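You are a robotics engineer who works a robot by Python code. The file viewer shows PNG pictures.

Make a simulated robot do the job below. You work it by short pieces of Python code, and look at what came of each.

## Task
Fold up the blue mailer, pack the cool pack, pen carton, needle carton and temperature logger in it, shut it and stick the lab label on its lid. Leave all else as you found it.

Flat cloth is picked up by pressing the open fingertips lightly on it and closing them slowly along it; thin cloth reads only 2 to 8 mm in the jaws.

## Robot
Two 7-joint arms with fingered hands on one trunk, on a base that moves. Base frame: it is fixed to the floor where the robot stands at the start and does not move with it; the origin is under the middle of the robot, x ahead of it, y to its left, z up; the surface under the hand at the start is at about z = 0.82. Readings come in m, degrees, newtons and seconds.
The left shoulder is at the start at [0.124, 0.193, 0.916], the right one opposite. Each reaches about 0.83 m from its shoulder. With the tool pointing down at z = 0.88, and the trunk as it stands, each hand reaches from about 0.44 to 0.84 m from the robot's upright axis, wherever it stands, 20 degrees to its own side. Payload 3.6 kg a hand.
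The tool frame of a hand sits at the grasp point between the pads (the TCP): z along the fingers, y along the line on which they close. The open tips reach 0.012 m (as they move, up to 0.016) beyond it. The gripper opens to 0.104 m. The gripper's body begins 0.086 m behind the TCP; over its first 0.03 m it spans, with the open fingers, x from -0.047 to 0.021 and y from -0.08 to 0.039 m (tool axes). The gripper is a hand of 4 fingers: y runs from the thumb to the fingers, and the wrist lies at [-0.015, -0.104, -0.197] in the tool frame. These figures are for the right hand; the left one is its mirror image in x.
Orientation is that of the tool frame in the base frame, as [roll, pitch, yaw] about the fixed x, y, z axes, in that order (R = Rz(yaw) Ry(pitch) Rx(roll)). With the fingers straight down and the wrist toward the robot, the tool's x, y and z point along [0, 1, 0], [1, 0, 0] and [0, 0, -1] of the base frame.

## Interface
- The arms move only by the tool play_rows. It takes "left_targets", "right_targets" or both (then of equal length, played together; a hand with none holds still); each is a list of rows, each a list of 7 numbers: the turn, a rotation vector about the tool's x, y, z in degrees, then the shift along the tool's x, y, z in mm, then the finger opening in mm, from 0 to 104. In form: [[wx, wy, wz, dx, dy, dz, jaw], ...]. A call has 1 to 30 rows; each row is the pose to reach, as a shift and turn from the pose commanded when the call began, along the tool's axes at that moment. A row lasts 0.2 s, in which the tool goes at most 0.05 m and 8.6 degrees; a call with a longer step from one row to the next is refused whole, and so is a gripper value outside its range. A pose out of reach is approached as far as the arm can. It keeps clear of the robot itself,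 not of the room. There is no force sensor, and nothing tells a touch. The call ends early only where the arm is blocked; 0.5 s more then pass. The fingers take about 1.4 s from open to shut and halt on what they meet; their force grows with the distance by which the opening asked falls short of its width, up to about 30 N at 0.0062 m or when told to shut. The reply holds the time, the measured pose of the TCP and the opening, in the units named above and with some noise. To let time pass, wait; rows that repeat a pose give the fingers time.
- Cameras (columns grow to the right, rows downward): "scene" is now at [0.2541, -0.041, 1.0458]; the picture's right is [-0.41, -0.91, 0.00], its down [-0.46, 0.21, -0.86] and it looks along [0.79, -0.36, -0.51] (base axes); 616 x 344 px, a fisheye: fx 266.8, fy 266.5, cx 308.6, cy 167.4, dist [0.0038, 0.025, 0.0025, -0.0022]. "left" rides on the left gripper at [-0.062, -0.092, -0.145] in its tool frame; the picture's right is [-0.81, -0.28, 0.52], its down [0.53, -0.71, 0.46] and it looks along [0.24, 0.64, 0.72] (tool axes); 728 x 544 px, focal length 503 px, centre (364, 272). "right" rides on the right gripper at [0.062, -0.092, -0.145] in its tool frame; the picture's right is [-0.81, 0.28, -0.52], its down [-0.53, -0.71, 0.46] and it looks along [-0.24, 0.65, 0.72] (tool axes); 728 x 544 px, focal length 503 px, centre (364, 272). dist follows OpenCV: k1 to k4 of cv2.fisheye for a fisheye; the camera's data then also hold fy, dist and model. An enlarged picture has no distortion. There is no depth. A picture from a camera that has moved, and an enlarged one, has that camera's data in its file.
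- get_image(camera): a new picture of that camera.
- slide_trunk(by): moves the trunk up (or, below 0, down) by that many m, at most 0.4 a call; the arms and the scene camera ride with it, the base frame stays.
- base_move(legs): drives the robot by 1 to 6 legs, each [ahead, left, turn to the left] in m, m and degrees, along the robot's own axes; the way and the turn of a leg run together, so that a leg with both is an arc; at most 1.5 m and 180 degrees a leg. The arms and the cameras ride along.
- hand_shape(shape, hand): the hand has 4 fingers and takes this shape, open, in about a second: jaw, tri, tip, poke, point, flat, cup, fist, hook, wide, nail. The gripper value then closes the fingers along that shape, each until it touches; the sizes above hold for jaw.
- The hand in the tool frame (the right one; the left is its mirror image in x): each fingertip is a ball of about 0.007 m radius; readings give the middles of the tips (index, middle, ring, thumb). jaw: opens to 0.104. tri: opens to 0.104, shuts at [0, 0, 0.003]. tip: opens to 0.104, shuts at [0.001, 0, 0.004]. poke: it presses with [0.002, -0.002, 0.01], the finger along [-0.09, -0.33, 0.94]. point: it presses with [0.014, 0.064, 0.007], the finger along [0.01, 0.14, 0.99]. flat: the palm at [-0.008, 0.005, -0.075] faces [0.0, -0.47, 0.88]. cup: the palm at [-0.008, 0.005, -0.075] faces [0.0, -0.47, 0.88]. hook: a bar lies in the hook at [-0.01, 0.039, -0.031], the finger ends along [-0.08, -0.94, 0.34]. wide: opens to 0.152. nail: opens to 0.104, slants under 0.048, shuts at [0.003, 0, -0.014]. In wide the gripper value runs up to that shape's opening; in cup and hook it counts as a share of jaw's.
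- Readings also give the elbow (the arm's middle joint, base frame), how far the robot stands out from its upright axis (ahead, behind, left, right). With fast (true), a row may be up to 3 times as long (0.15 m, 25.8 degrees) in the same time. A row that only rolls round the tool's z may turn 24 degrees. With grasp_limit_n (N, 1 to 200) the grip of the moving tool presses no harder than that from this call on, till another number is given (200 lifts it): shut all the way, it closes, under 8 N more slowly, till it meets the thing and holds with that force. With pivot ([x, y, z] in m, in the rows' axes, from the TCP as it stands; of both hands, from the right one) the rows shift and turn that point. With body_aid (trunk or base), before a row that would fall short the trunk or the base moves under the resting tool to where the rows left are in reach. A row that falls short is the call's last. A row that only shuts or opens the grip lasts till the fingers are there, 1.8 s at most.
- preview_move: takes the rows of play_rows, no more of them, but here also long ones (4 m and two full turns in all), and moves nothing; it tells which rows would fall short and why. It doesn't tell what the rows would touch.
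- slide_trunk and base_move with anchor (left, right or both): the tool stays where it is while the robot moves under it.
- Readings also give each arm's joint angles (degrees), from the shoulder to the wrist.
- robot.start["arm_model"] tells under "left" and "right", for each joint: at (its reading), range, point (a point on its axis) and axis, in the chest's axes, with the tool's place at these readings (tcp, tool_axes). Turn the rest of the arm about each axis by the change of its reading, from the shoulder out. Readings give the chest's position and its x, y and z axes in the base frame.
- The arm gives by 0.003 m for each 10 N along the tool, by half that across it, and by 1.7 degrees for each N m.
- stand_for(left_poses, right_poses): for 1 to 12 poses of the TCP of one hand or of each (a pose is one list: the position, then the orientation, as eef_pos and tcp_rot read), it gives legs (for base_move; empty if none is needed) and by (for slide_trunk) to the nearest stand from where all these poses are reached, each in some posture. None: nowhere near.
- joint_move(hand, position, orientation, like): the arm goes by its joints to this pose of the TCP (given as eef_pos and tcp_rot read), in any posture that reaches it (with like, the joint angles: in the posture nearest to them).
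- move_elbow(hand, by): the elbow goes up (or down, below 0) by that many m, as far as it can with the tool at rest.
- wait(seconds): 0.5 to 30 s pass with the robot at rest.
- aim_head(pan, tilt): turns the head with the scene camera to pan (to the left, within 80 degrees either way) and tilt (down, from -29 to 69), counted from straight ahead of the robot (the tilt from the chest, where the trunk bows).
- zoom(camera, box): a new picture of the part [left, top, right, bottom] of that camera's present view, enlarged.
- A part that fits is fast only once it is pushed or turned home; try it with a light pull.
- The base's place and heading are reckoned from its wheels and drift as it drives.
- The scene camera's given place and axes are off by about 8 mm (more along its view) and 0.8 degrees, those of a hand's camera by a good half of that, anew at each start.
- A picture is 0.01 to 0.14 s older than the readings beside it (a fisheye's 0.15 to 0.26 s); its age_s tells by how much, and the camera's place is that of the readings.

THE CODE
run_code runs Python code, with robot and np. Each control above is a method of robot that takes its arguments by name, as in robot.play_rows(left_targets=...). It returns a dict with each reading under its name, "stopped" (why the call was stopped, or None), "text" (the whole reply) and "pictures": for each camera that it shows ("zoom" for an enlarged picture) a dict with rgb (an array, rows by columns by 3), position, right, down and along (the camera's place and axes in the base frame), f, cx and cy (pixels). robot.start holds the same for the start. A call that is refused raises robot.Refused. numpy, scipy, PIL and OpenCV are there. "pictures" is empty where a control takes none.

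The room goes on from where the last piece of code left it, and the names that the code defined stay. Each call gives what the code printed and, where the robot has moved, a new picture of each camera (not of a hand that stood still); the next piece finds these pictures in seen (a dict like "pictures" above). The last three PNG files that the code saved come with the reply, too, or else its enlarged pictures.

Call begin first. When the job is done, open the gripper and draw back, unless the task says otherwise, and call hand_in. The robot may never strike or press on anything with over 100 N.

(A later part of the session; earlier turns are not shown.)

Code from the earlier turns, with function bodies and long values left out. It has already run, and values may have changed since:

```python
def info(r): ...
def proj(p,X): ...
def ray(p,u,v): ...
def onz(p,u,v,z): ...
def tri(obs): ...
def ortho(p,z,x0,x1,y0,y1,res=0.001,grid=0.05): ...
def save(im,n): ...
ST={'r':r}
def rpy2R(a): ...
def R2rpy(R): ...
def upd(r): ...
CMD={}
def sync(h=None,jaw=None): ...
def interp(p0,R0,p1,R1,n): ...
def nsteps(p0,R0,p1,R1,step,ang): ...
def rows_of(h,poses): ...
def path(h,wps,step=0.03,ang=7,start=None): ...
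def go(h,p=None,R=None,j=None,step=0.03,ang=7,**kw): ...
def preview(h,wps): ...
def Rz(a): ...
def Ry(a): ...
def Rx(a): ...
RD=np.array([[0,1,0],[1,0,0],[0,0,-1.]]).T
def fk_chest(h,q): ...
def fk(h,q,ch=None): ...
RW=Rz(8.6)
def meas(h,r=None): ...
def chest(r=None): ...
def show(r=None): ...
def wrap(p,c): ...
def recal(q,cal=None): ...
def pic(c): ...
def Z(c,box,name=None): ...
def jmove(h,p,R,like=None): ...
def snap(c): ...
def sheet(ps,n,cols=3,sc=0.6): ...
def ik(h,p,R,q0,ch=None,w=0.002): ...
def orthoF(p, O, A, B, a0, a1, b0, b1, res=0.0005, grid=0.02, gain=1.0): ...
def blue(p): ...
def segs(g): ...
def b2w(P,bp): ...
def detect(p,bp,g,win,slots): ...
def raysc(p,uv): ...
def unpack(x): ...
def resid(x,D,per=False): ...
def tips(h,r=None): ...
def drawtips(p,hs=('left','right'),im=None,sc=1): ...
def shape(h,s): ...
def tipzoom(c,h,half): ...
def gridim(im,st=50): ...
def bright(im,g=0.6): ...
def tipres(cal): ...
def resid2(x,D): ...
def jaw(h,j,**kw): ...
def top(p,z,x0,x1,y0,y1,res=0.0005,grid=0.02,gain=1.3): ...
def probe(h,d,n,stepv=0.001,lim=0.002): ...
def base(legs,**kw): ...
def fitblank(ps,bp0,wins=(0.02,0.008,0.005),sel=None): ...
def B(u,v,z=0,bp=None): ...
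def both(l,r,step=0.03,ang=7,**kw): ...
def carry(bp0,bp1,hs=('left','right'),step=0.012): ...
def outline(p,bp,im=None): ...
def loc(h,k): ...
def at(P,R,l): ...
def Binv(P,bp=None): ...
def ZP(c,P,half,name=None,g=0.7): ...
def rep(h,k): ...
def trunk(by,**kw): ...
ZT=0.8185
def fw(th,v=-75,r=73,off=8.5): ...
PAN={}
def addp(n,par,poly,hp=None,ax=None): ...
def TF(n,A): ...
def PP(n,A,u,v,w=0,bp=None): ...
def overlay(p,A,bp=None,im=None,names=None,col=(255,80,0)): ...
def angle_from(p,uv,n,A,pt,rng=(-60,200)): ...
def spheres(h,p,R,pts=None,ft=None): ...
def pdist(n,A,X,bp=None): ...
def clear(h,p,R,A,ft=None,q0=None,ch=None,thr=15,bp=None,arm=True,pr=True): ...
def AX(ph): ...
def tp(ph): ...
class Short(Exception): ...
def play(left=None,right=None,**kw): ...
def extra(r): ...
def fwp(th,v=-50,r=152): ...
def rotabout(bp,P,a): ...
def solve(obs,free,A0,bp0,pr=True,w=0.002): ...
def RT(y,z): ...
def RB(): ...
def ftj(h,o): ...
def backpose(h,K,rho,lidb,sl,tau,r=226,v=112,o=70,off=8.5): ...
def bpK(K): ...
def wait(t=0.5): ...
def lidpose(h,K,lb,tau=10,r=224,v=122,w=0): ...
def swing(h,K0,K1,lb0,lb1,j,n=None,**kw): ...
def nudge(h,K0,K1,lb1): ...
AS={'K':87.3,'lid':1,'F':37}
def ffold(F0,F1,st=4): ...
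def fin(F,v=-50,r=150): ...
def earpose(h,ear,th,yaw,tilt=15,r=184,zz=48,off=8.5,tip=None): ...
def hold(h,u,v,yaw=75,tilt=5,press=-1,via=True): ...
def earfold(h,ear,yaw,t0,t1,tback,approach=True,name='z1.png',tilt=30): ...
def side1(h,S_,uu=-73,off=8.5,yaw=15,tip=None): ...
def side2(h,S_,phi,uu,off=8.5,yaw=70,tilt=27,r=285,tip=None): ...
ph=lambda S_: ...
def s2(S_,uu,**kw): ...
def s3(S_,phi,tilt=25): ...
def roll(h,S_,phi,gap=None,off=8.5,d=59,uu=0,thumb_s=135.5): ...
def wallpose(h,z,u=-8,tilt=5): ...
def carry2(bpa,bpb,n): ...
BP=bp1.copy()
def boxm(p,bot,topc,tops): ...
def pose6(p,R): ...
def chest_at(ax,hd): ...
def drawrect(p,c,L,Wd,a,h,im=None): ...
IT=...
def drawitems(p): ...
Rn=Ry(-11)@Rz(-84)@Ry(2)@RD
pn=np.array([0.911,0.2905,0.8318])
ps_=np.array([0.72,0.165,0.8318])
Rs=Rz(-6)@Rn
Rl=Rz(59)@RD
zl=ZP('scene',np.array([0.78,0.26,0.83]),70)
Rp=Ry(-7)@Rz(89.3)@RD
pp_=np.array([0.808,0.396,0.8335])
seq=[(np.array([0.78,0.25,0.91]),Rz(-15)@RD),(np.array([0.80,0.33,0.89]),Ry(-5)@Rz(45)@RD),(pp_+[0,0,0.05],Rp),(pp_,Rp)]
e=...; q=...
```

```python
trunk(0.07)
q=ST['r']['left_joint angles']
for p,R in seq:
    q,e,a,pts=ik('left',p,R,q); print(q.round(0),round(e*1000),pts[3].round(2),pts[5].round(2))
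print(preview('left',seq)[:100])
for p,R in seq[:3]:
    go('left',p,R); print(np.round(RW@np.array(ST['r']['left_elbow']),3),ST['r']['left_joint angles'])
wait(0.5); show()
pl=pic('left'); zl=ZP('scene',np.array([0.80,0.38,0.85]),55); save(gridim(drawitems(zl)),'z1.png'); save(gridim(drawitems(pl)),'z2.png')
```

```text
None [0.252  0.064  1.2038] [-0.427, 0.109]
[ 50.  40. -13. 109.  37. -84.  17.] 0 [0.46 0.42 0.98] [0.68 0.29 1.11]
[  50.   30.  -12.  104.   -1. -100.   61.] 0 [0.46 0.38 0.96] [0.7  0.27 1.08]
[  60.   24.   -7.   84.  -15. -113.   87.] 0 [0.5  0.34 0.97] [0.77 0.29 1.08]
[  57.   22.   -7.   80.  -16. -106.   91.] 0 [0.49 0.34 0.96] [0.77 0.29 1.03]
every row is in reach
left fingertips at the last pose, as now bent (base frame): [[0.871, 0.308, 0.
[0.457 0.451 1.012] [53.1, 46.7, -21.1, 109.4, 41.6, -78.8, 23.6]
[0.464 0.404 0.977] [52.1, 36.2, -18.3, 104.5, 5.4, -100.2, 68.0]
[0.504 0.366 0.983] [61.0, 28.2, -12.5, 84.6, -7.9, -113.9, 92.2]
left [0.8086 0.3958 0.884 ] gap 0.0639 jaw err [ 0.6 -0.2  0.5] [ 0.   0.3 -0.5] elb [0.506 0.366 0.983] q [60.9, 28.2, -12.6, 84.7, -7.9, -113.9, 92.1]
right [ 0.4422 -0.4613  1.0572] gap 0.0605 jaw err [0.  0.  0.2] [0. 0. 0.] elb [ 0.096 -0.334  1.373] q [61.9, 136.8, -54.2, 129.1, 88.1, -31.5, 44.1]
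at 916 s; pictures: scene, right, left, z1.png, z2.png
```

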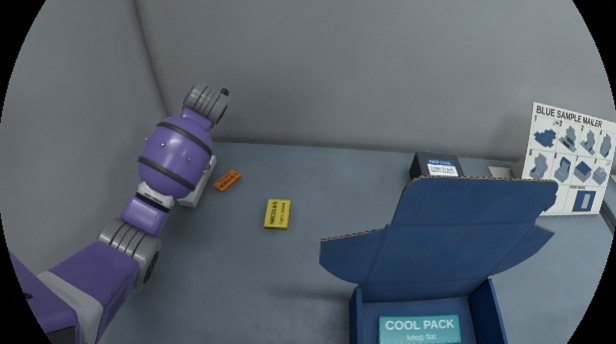

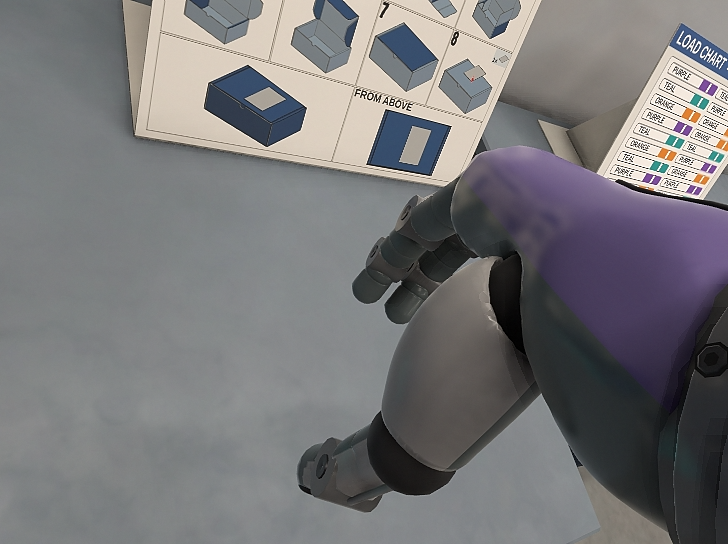

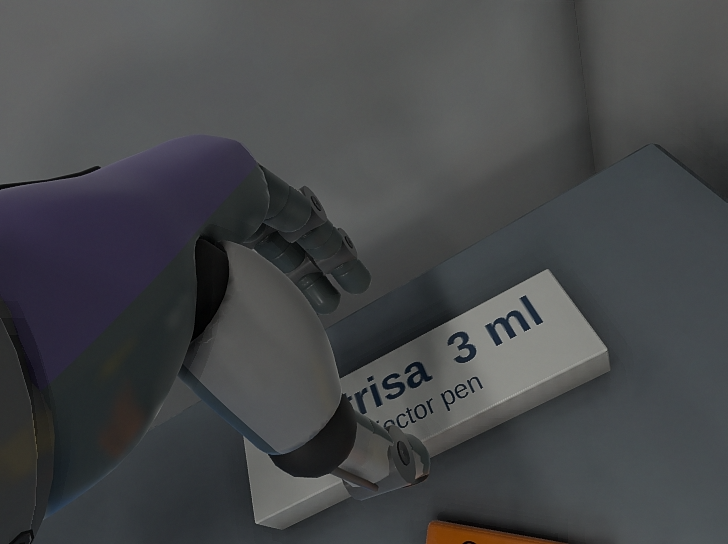

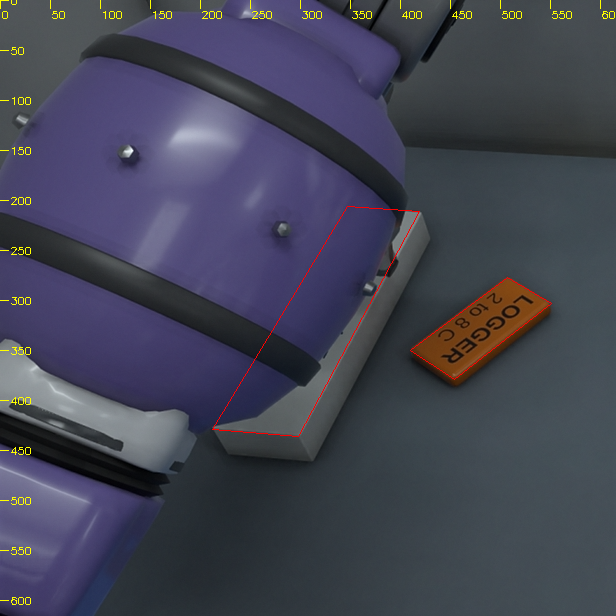

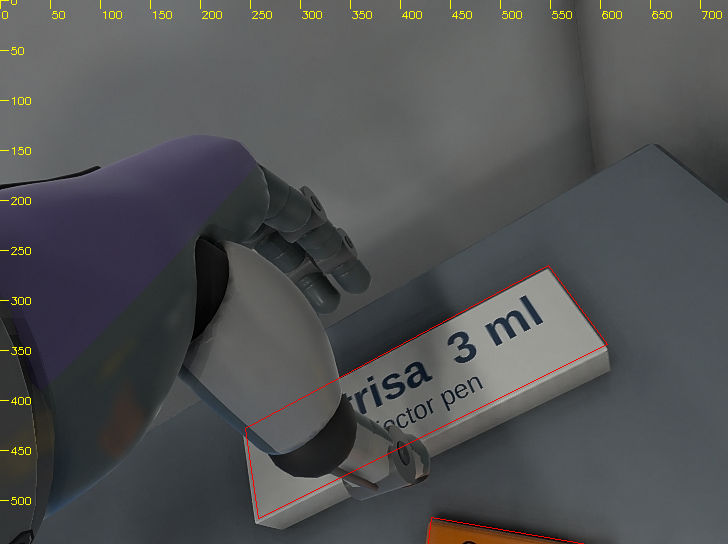

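```python
sync('left'); pp_=np.array([0.808,0.3953,0.8338])
go('left',pp_+[0,0,0.02],Rp,j=62,step=0.015); go('left',pp_,Rp,step=0.008); wait(0.3); show()
jaw('left',0,grasp_limit_n=10); wait(0.4); show(); zpen=meas('left')[0][2]-ZT; print((tips('left')[:,2]-ZT).round(4))
go('left',pp_+[0,0,0.025],step=0.008); wait(0.4); show()
```

```text
left [0.8077 0.3958 0.8347] gap 0.0612 jaw err [-0.3  0.5  0.9] [ 0.2 -0.1 -0.1] elb [0.492 0.355 0.97 ] q [57.2, 26.3, -12.4, 80.3, -9.4, -106.9, 95.8]
right [ 0.4422 -0.4613  1.0572] gap 0.0605 jaw err [0.  0.  0.2] [0. 0. 0.] elb [ 0.096 -0.334  1.373] q [61.9, 136.8, -54.2, 129.1, 88.1, -31.5, 44.1]
left [0.8078 0.396  0.8349] gap 0.0378 jaw err [-0.2  0.7  1.1] [ 0.  -0.2  0. ] elb [0.492 0.355 0.97 ] q [57.2, 26.3, -12.4, 80.3, -9.4, -106.9, 95.8]
right [ 0.4422 -0.4613  1.0572] gap 0.0605 jaw err [0.  0.  0.2] [0. 0. 0.] elb [ 0.096 -0.334  1.373] q [61.9, 136.8, -54.2, 129.1, 88.1, -31.5, 44.1]
[0.0126 0.0115 0.0141 0.0131]
left [0.8076 0.3953 0.859 ] gap 0.0378 jaw err [-0.4  0.   0.2] [ 0.  -0.2  0. ] elb [0.498 0.362 0.975] q [58.7, 27.5, -12.8, 82.7, -8.3, -110.4, 94.7]
right [ 0.4422 -0.4613  1.0572] gap 0.0605 jaw err [0.  0.  0.2] [0. 0. 0.] elb [ 0.096 -0.341  1.376] q [61.7, 136.7, -54.2, 129.1, 87.8, -31.5, 44.3]
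at 921 s; pictures: scene, left
```

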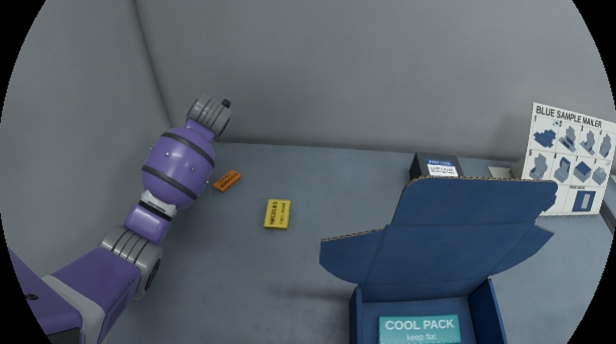

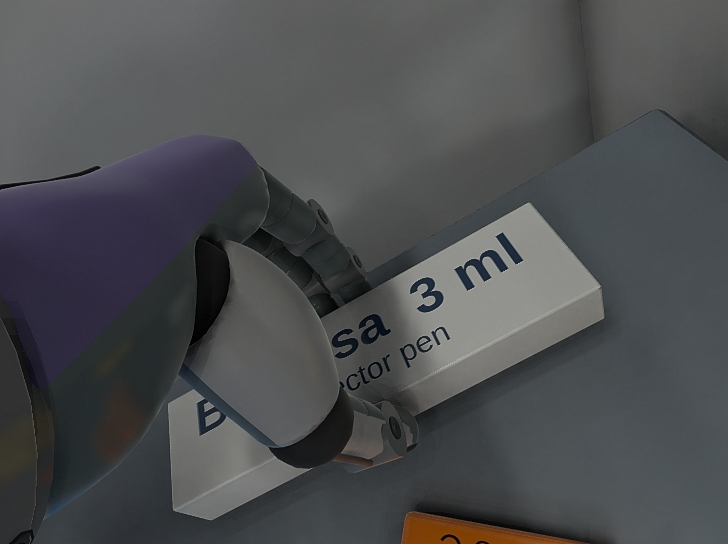

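```python
Rq=Rz(-89.3)@Rp
go('left',np.array([0.79,0.34,0.885]),Rz(-35)@Rp,step=0.02,ang=5); go('left',np.array([0.76,0.30,0.96]),Rz(-9)@Rq,step=0.02,ang=5); show()
base([[-0.17,0,0],[0,-0.11,0]]); CMD['left'][2]=0
upd(robot.aim_head(pan=-5,tilt=52)); wait(0.6); show()
zs=ZP('scene',B(0,0,60),110); save(gridim(overlay(zs,AS)),'z1.png')
```

```text
left [0.7589 0.3017 0.9601] gap 0.0378 jaw err [-1.1  1.7  0.1] [ 0.2 -0.5  0.4] elb [0.434 0.478 1.019] q [46.1, 51.8, -4.6, 113.8, 51.3, -83.0, 25.3]
right [ 0.4422 -0.4613  1.0572] gap 0.0605 jaw err [0.  0.  0.2] [0. 0. 0.] elb [ 0.095 -0.338  1.376] q [61.8, 136.7, -54.2, 129.1, 87.8, -31.5, 44.3]
robot [0.0463 0.1006 0.    ] -9.000000000000002 stopped in leg 1: the robot was blocked (the scanner: something stands in an arm's way); the commanded pose is now the measured one [0.572, 0.26, 0.512, 0.552]
left [0.6009 0.3289 0.9594] gap 0.0384 jaw err [0. 0. 0.] [0. 0. 0.] elb [0.272 0.503 1.022] q [46.1, 51.7, -4.7, 113.8, 51.2, -83.0, 25.4]
right [ 0.2867 -0.4369  1.0594] gap 0.0605 jaw err [0. 0. 0.] [0. 0. 0.] elb [-0.062 -0.315  1.38 ] q [61.7, 136.7, -54.1, 129.0, 87.9, -31.6, 44.2]
at 934 s; pictures: scene, right, left, z1.png
```

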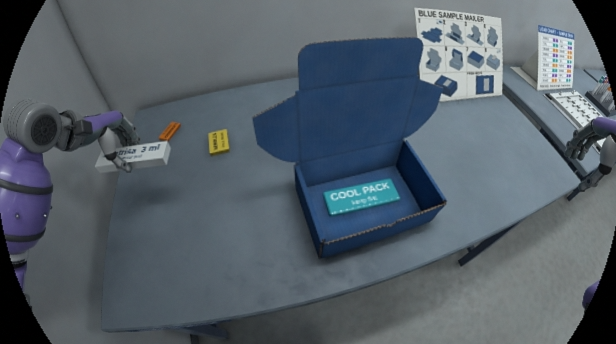

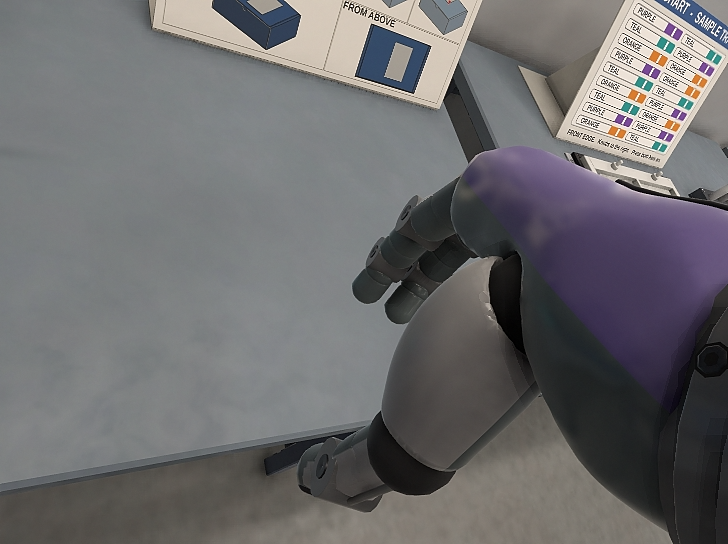

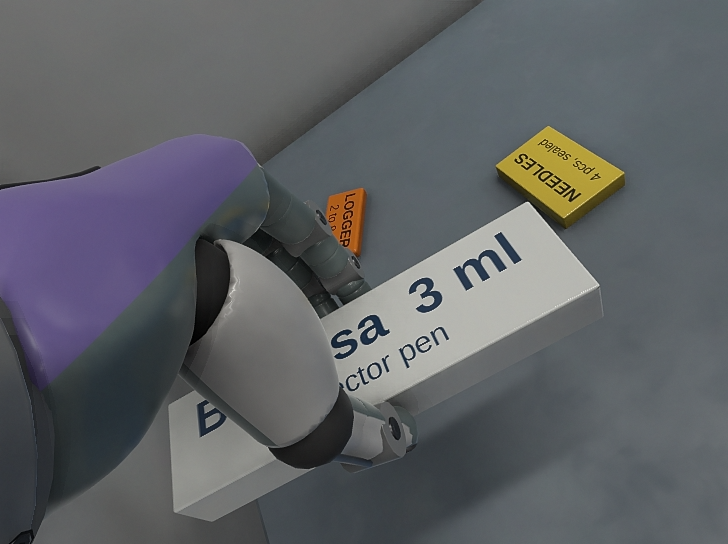

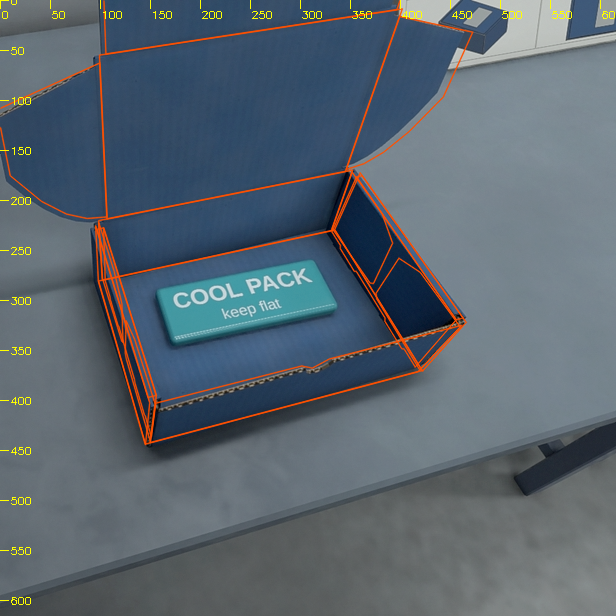

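```python
base([[0,-0.115,0]]); CMD['left'][2]=0
upd(robot.aim_head(pan=0,tilt=52)); wait(0.6)
zs=ZP('scene',B(0,0,60),110); save(gridim(overlay(zs,AS)),'z1.png'); save(gridim(zs['rgb']),'z2.png')
ft=ST['r']['left_fingertips']
seq=[(np.array([0.50,0.22,0.97]),Rq),(B(0,130,150),Rq),(B(10,0,150),Rq),(B(22,-5,100),Rq),(B(22,-5,31),Rq)]
print(preview('left',seq)[:200]); q=None
for p,R in seq: clear('left',p,R,AS,ft,thr=20)
```

```text
robot [ 0.0281 -0.0205  0.    ] -9.200000000000001 None [0.572, 0.26, 0.512, 0.552]
every row is in reach
left fingertips at the last pose, as now bent (base frame): [[0.477, -0.205, 0.848], [0.481, -0.189, 0.846], [0.483, -0.173, 0.848], [0.425, -0.192, 0.848]]
('q', [29, 51, 12, 134, 48, -93, 38], 'e 0 0.0', 'elb', [0.2, 0.4, 1.0]) {}
('q', [66, 33, -45, 141, 27, -114, 73], 'e 0 0.0', 'elb', [0.33, 0.29, 1.0]) {}
('q', [82, 15, -65, 122, 25, -114, 86], 'e 0 0.0', 'elb', [0.39, 0.18, 1.03]) {}
('q', [58, 4, -49, 117, -1, -110, 60], 'e 0 0.0', 'elb', [0.3, 0.14, 0.94]) {'f2/lid': 15}
('q', [49, 5, -49, 112, -7, -98, 59], 'e 0 0.0', 'elb', [0.26, 0.15, 0.92]) {'f0/base': 19, 'f1/base': 16, 'f2/base': 18, 'th/base': 18, 'f0/K': 17, 'f1/K': 18, 'f2/K': 10, 'f2/lid': 16, 'f1/table': 19}
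at 938 s; pictures: scene, right, left, z1.png, z2.png
```

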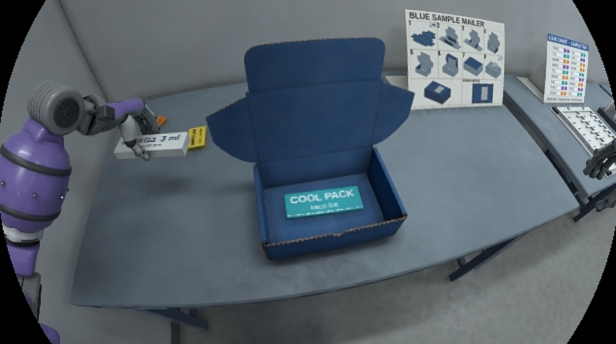

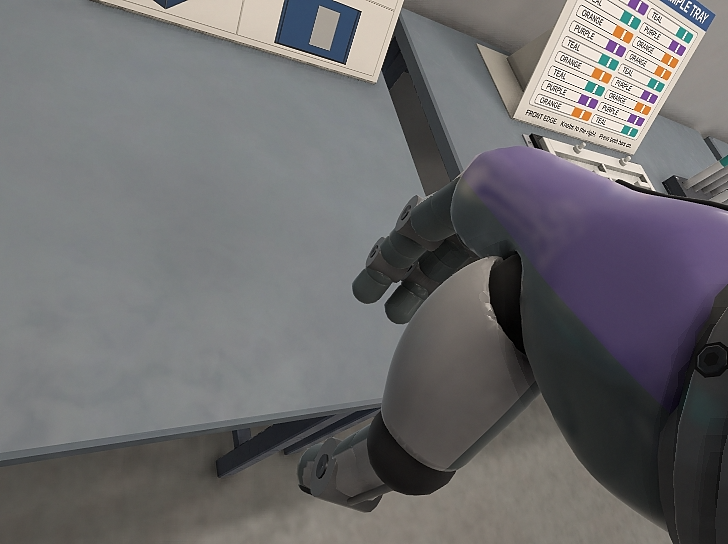

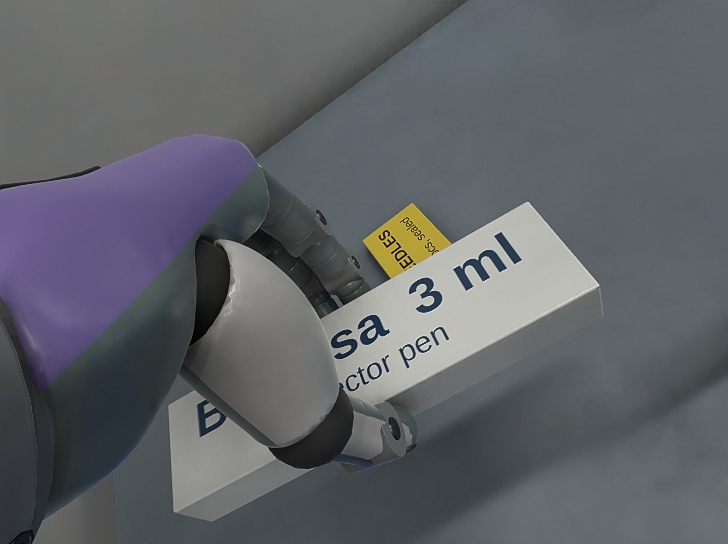

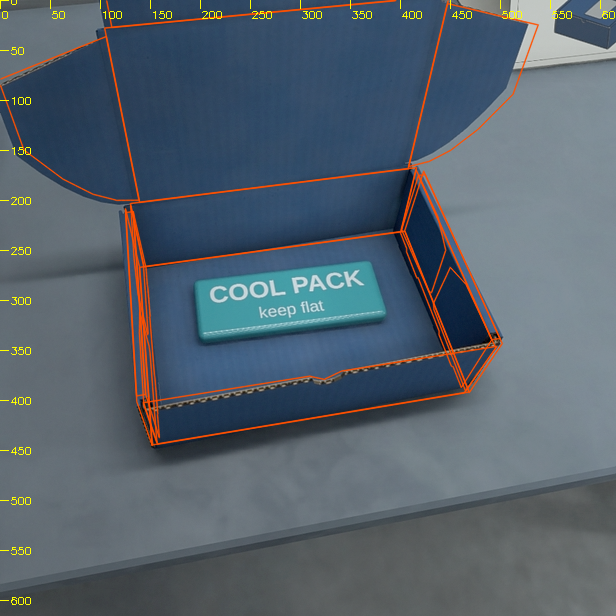

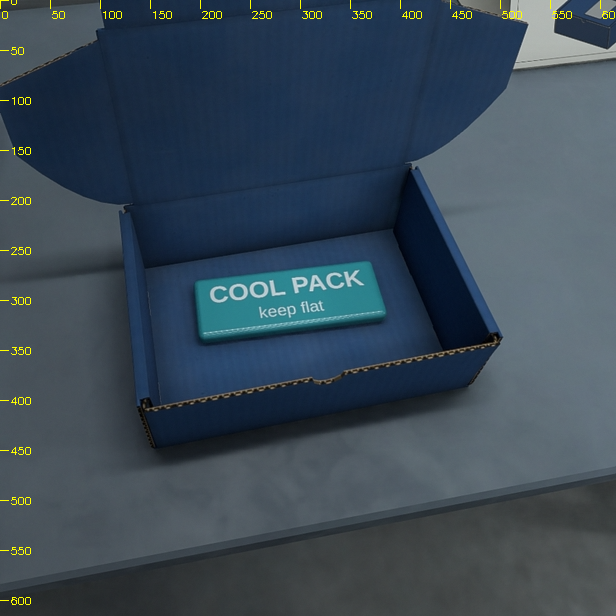

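```python
print(np.round(PAN['F'] if not isinstance(PAN['F'],dict) else PAN['F'],1) if False else PAN['F']); print(PAN['WL']); print(PAN['T']); print(PAN['lid'])
base([[-0.04,0,0]]); CMD['left'][2]=0; wait(0.5)
zs=ZP('scene',B(0,0,60),105); save(gridim(zs['rgb']),'z2.png')
```

```text
('base', array([[ -81.5, -122. ,    0. ],
       [-164.5, -122. ,    0. ],
       [-164.5,  -11. ,    0. ],
       [-155. ,    0. ,    0. ],
       [-164.5,   11. ,    0. ],
       [-164.5,  122. ,    0. ],
       [ -81.5,  122. ,    0. ]]), array([-81.5,   0. ,   0. ]), array([0., 1., 0.]))
('lid', array([[167. , 114.5,   0. ],
       [170. , 132. ,   0. ],
       [180. , 149. ,   0. ],
       [200. , 168. ,   0. ],
       [233. , 188.5,   0. ],
       [294. , 188.5,   0. ],
       [318. , 114.5,   0. ]]), array([  0. , 114.5,   0. ]), array([1., 0., 0.]))
('lid', array([[ 324. , -110. ,    0. ],
       [ 385. , -110. ,    0. ],
       [ 397. , -105. ,    0. ],
       [ 402.5,  -92. ,    0. ],
       [ 402.5,   92. ,    0. ],
       [ 397. ,  105. ,    0. ],
       [ 385. ,  110. ,    0. ],
       [ 324. ,  110. ,    0. ]]), array([324.,   0.,   0.]), array([ 0., -1.,  0.]))
('K', array([[ 164.5, -114.5,    0. ],
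       [ 324. , -114.5,    0. ],
       [ 324. ,  114.5,    0. ],
       [ 164.5,  114.5,    0. ]]), array([164.5,   0. ,   0. ]), array([ 0., -1.,  0.]))
robot [-0.0127 -0.0142  0.    ] -8.700000000000001 None [0.57, 0.26, 0.512, 0.552]
at 939 s; pictures: scene, right, left, z2.png
```

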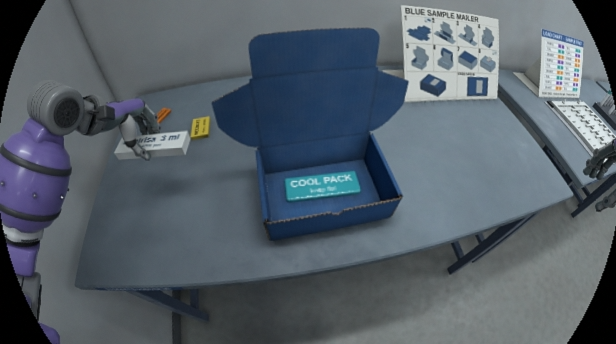

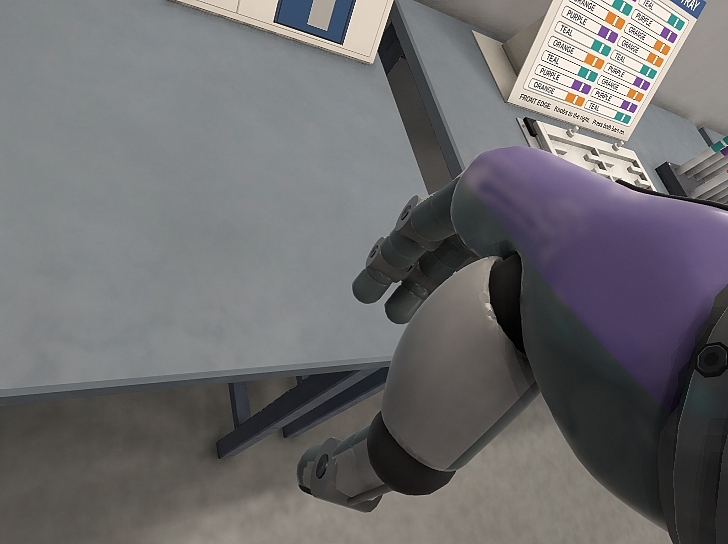

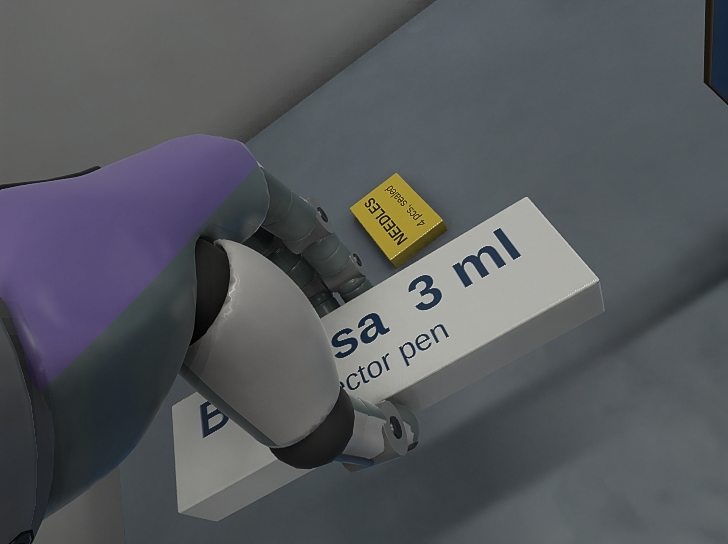

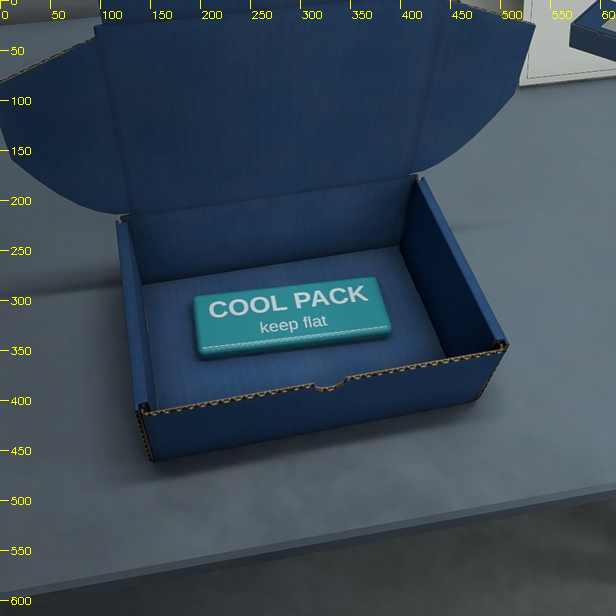

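```python
def fitbox(p,pts,z=86):
    P=np.array([onz(p,*q,BP[2]+z/1000) for q in pts])  # FL,FR,RR,RL
    c=P.mean(0); ev=(P[0]+P[3]-P[1]-P[2])/2; eu=(P[2]+P[3]-P[0]-P[1])/2
    a=(np.degrees(np.arctan2(ev[1],ev[0]))-90)*0.7+0.3*np.degrees(np.arctan2(eu[1],eu[0]))
    print('c',c.round(4),'size',np.linalg.norm(eu).round(4),np.linalg.norm(ev).round(4),'a',round(a,2)); return np.array([c[0],c[1],BP[2],a])
bpn=fitbox(zs,[(135,406),(509,343),(426,179),(117,222)]); print(BP)
cpk=np.array([onz(zs,*q,BP[2]+0.012) for q in ((199,349),(391,330),(377,277),(194,295))]); print(cpk.mean(0))
BP=bpn; print(Binv(cpk.mean(0)))
Rq2=RB()@Rq; cu,cv,_=Binv(cpk.mean(0))
for p in (np.array([0.47,0.20,0.97]),B(0,130,150),B(8,cv-4,148),B(cu,cv-4,110)): go('left',p,Rq2,step=0.025)
wait(0.5); show(); pl=pic('left'); save(overlay(pl,AS),'z1.png')
```

```text
c [ 0.4537 -0.12    0.9073] size 0.1603 0.2522 a 1.45
[ 0.455  -0.1215  0.8213  0.    ]
[ 0.4752 -0.1218  0.8333]
[21.5094 -2.2866 14.8161]
left [ 0.4756 -0.1244  0.9265] gap 0.0386 jaw err [ 0.3  1.4 -2. ] [-0.2  0.1  0.1] elb [0.331 0.176 1.004] q [75.8, 12.8, -60.9, 110.0, 17.2, -104.7, 77.1]
right [ 0.2285 -0.5448  1.0593] gap 0.0605 jaw err [ 1.2  0.6 -0.6] [-0.   0.1  0. ] elb [-0.117 -0.424  1.375] q [61.7, 136.7, -54.1, 129.0, 87.9, -31.6, 44.2]
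at 946 s; pictures: scene, left, z1.png
```

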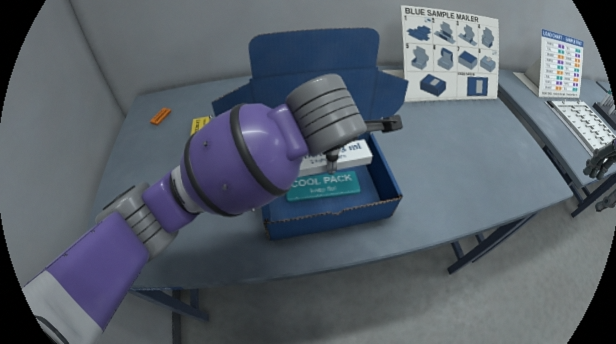

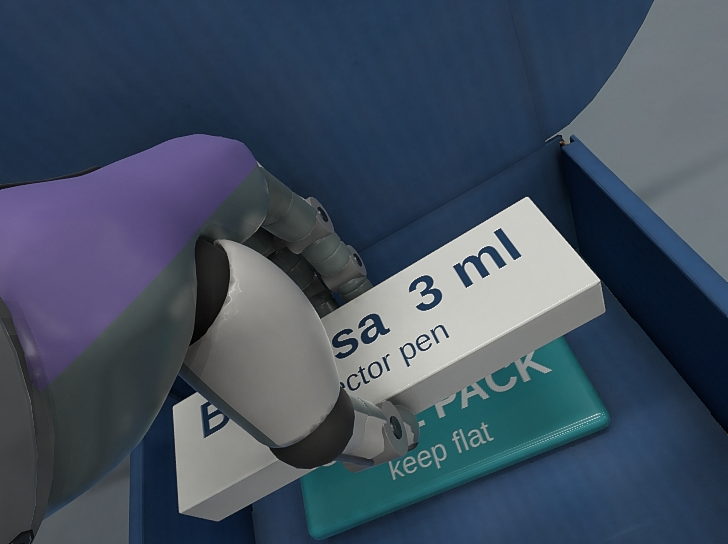

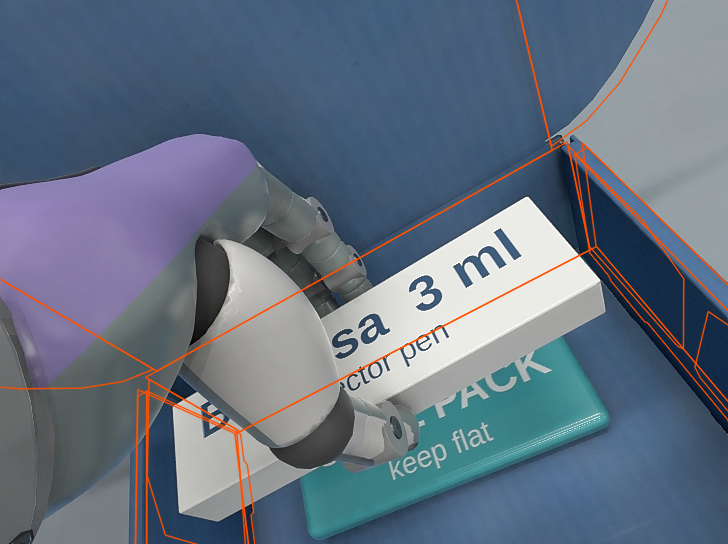

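```python
go('left',B(cu,cv-4,48),step=0.015); wait(0.3); e=meas('left')[0]-CMD['left'][0]; print(e)
for zz in (38,35,33,31):
    go('left',B(cu,cv-4,zz)); wait(0.25); d=meas('left')[0]-CMD['left'][0]; print(zz,(d*1000).round(1))
    if d[2]-e[2]>0.0012: break
```

```text
[ 0.0001 -0.0006 -0.0017]
38 [ 0.8  0.6 -1.3]
35 [ 1.3 -0.1 -0.9]
33 [ 1.3 -1.1 -0.3]
at 951 s; pictures: scene, left
```

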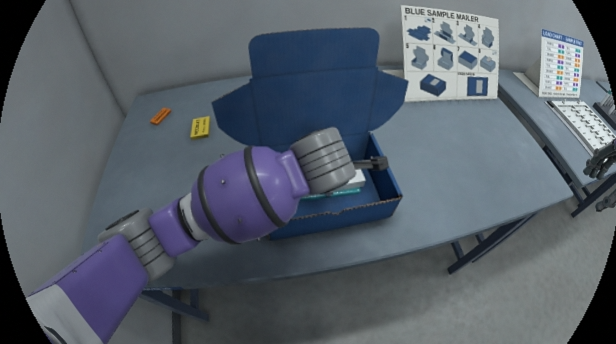

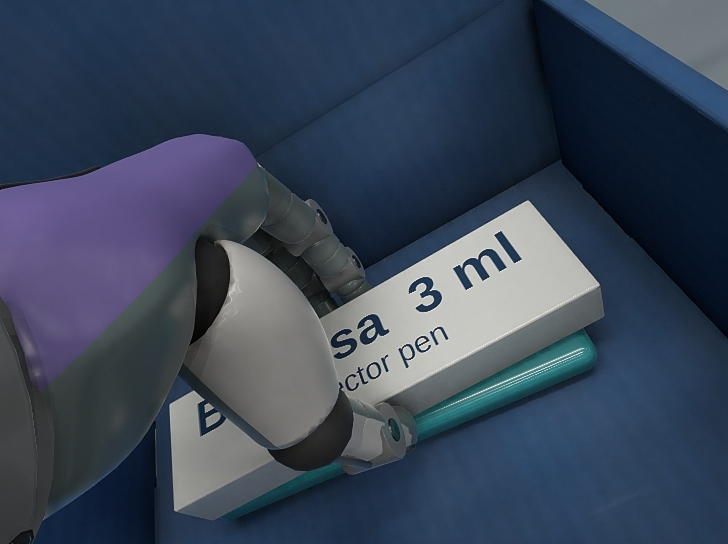

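```python
jaw('left',56); wait(0.4)
go('left',B(cu-1,cv-4,65),step=0.012); go('left',B(5,cv,135),step=0.02); go('left',B(0,140,150)); go('left',np.array([0.50,0.20,0.97]),RD,j=92); wait(0.5)
zs=ZP('scene',B(0,0,40),95); save(gridim(overlay(zs,AS)),'z2.png')
pl=pic('left'); zl=ZP('scene',np.array([0.76,0.23,0.83]),50); save(gridim(drawitems(zl)),'z1.png')
print(preview('left',[(np.array([0.72,0.167,0.88]),RD),(np.array([0.72,0.167,0.831]),RD)])[:400])
```

```text
every row is in reach
left fingertips at the last pose, as now bent (base frame): [[0.79, 0.044, 0.826], [0.792, 0.06, 0.826], [0.795, 0.077, 0.83], [0.685, 0.065, 0.827]]
at 959 s; pictures: scene, left, z2.png, z1.png
```

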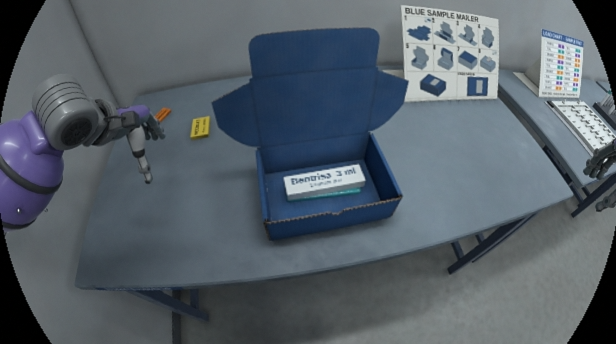

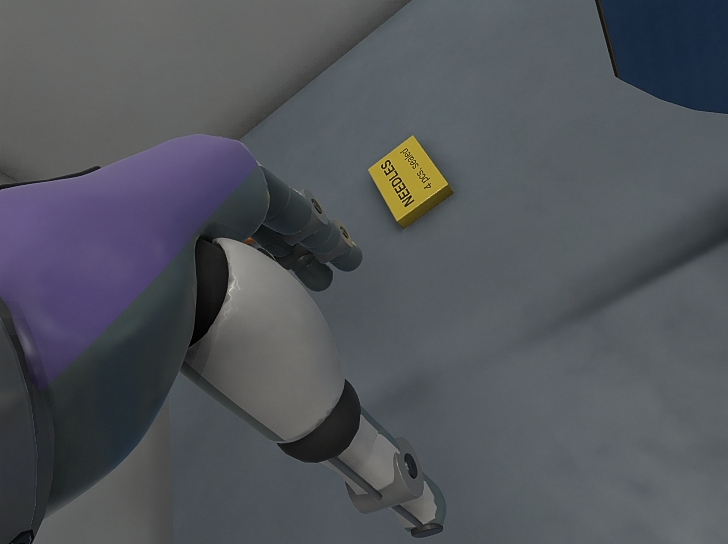

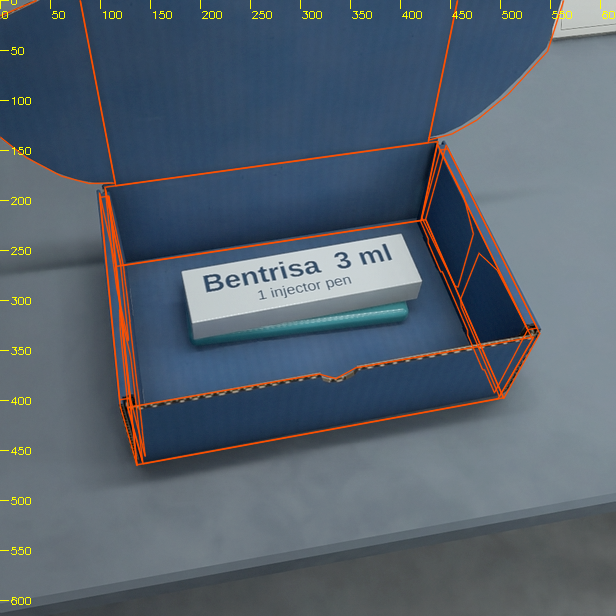

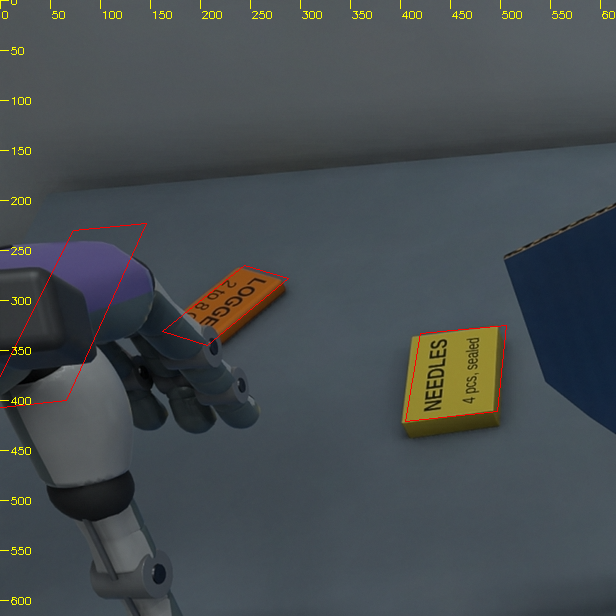

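```python
IT.pop('pen'); IT['ndl'][0]=(0.719,0.169)
go('left',np.array([0.66,0.22,0.92]),RD); go('left',np.array([0.719,0.20,0.88]),RD); go('left',np.array([0.719,0.165,0.865]),RD,step=0.02); wait(0.5); show()
pl=pic('left'); save(gridim(drawitems(pl)),'z1.png')
ft=ftj('left',84)
Rb=RB()@Rz(-90)@RD
for vv in (40,0): clear('left',B(-45,vv,16),Rb,AS,ft,thr=20)
```

```text
left [0.7202 0.1634 0.8629] gap 0.0939 jaw err [ 1.2 -1.6 -2.1] [-0.2 -0.1  0.4] elb [0.34  0.272 1.051] q [80.3, 30.3, -41.9, 59.8, 34.4, -61.9, 26.4]
right [ 0.2284 -0.5448  1.0594] gap 0.0605 jaw err [ 1.1  0.6 -0.5] [-0.   0.1  0. ] elb [-0.121 -0.425  1.376] q [61.7, 136.7, -54.1, 129.0, 88.0, -31.6, 44.2]
('q', [68, 33, -60, 108, 65, -65, -21], 'e 0 0.0', 'elb', [0.3, 0.28, 1.0]) {'f0/base': 3, 'f1/base': 2, 'f2/base': 6, 'th/base': 3, 'f0/table': 6, 'f1/table': 5, 'f2/table': 9, 'th/table': 6}
('q', [70, 26, -62, 103, 62, -66, -18], 'e 0 0.0', 'elb', [0.31, 0.25, 0.99]) {'f0/base': 3, 'f1/base': 2, 'f2/base': 6, 'th/base': 3, 'f0/table': 6, 'f1/table': 5, 'f2/table': 9, 'th/table': 6}
at 964 s; pictures: scene, left, z1.png
```

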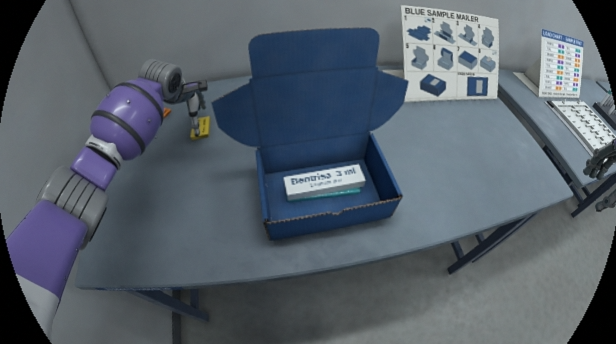

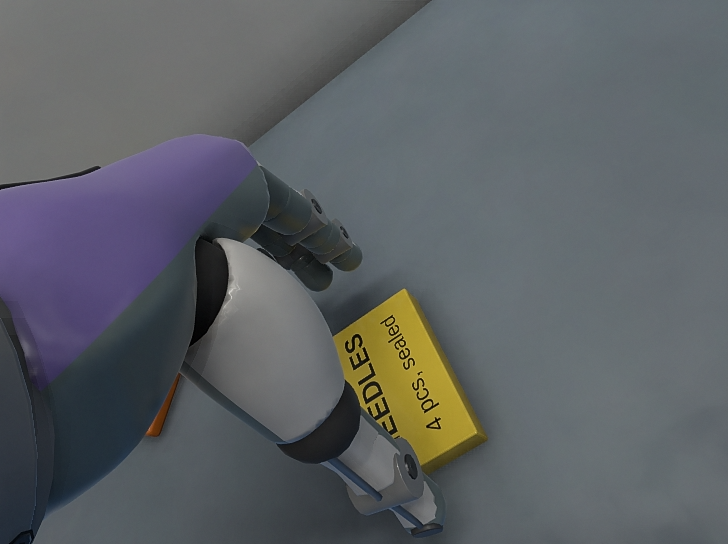

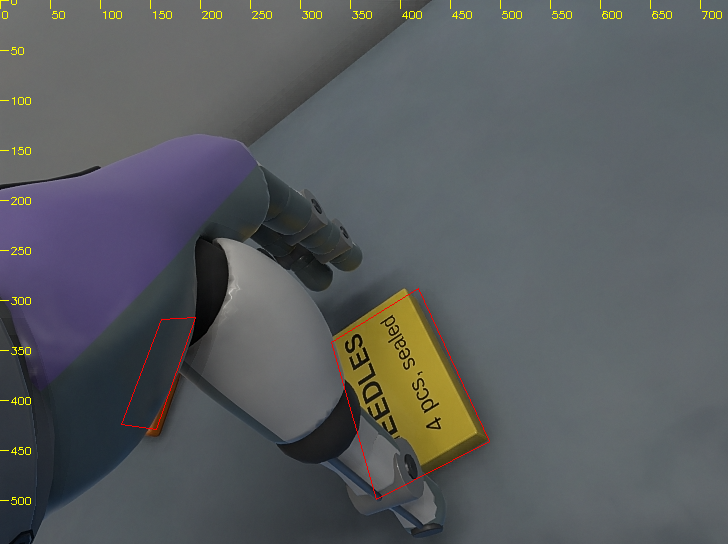

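```python
sync('left'); Rk=Rz(1.5)@RD; pk=np.array([0.718,0.167,0.8318])
go('left',pk+[0,0,0.012],Rk,j=91,step=0.012); wait(0.2); e=meas('left')[0]-CMD['left'][0]; print(e)
go('left',pk-e,Rk,step=0.006); wait(0.3); show()
jaw('left',0,grasp_limit_n=8); wait(0.4); show(); znd=meas('left')[0][2]-ZT; print(znd,(tips('left')[:,2]-ZT).round(4))
go('left',CMD['left'][0]+[0,0,0.025],step=0.008); wait(0.4); show()
zl=ZP('scene',np.array([0.72,0.17,0.85]),30); save(zl['rgb'],'z1.png')
```

```text
[0.0011 0.0016 0.0005]
left [0.717  0.1674 0.8318] gap 0.0904 jaw err [0.1 2.  0.5] [-0.1 -0.1 -0.4] elb [0.335 0.266 1.042] q [78.0, 29.3, -42.0, 57.1, 32.8, -58.0, 27.2]
right [ 0.2285 -0.5448  1.0594] gap 0.0605 jaw err [ 1.2  0.6 -0.5] [-0.   0.1  0. ] elb [-0.121 -0.425  1.376] q [61.7, 136.7, -54.1, 129.0, 88.0, -31.6, 44.2]
left [0.717  0.1674 0.8319] gap 0.0703 jaw err [0.1 2.  0.6] [-0.1 -0.1 -0.4] elb [0.335 0.266 1.042] q [78.0, 29.3, -42.0, 57.1, 32.8, -58.0, 27.2]
right [ 0.2284 -0.5448  1.0593] gap 0.0605 jaw err [ 1.1  0.6 -0.6] [-0.   0.1  0. ] elb [-0.121 -0.425  1.376] q [61.7, 136.7, -54.1, 129.0, 88.0, -31.6, 44.2]
0.013399999999999856 [0.0099 0.0092 0.0137 0.0102]
left [0.7173 0.1663 0.8576] gap 0.0705 jaw err [0.4 1.  1.3] [-0.1 -0.1 -0.4] elb [0.335 0.273 1.045] q [79.1, 30.4, -41.3, 60.7, 33.2, -62.0, 27.6]
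right [ 0.2285 -0.5448  1.0594] gap 0.0605 jaw err [ 1.2  0.6 -0.5] [-0.   0.1  0. ] elb [-0.121 -0.425  1.376] q [61.7, 136.7, -54.1, 129.0, 88.0, -31.6, 44.2]
at 970 s; pictures: scene, left, z1.png
```

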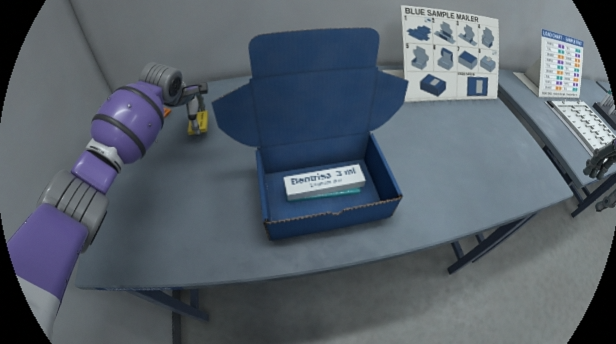

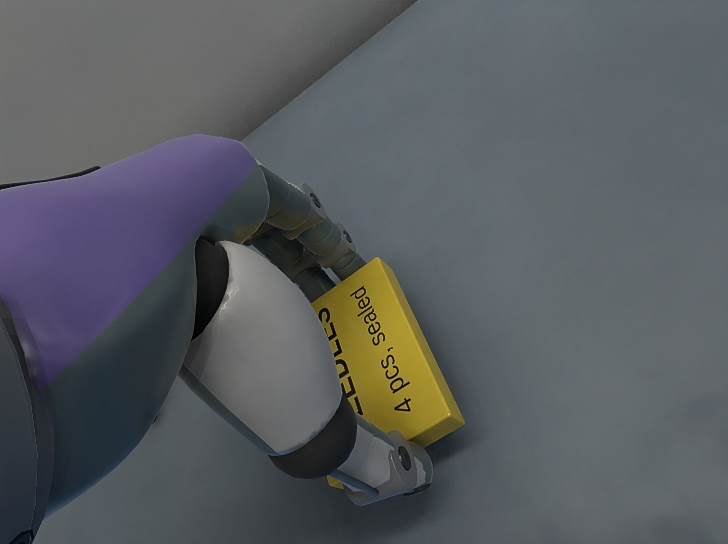

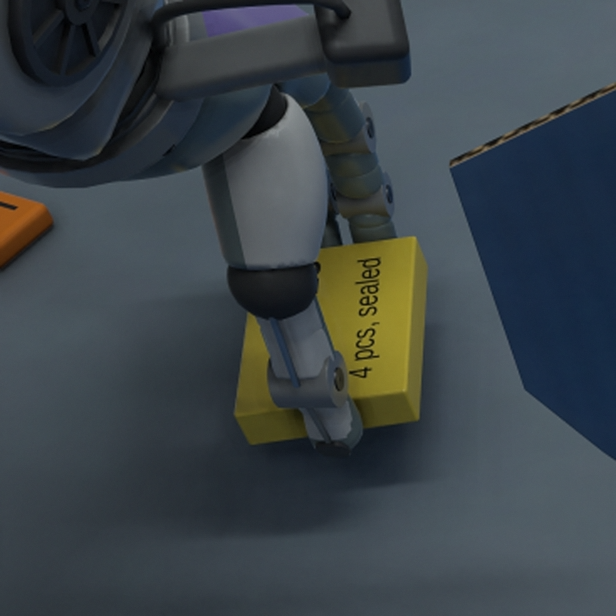

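```python
Rb=RB()@Rz(-90)@RD
go('left',np.array([0.70,0.22,0.90]),step=0.02); go('left',np.array([0.58,0.23,0.95]),Rz(-25)@RD,step=0.025,ang=5); go('left',np.array([0.44,0.13,0.96]),Rz(-80)@RD,step=0.025,ang=5)
go('left',B(-45,25,140),Rb,step=0.025); go('left',B(-45,25,105),Rb,step=0.02); wait(0.5); show()
zs=ZP('scene',B(0,0,60),95); save(gridim(overlay(zs,AS)),'z2.png'); pl=pic('left'); save(overlay(pl,AS),'z1.png')
```

```text
left [ 0.4058 -0.0931  0.9245] gap 0.0716 jaw err [-2.3  3.1  1. ] [-0.2  0.2 -0.3] elb [0.322 0.264 1.019] q [74.3, 29.5, -53.5, 113.6, 69.0, -77.4, -13.2]
right [ 0.2285 -0.5448  1.0593] gap 0.0605 jaw err [ 1.2  0.6 -0.6] [-0.   0.1  0. ] elb [-0.12  -0.424  1.377] q [61.7, 136.7, -54.1, 129.0, 88.0, -31.6, 44.1]
at 980 s; pictures: scene, left, z2.png, z1.png
```

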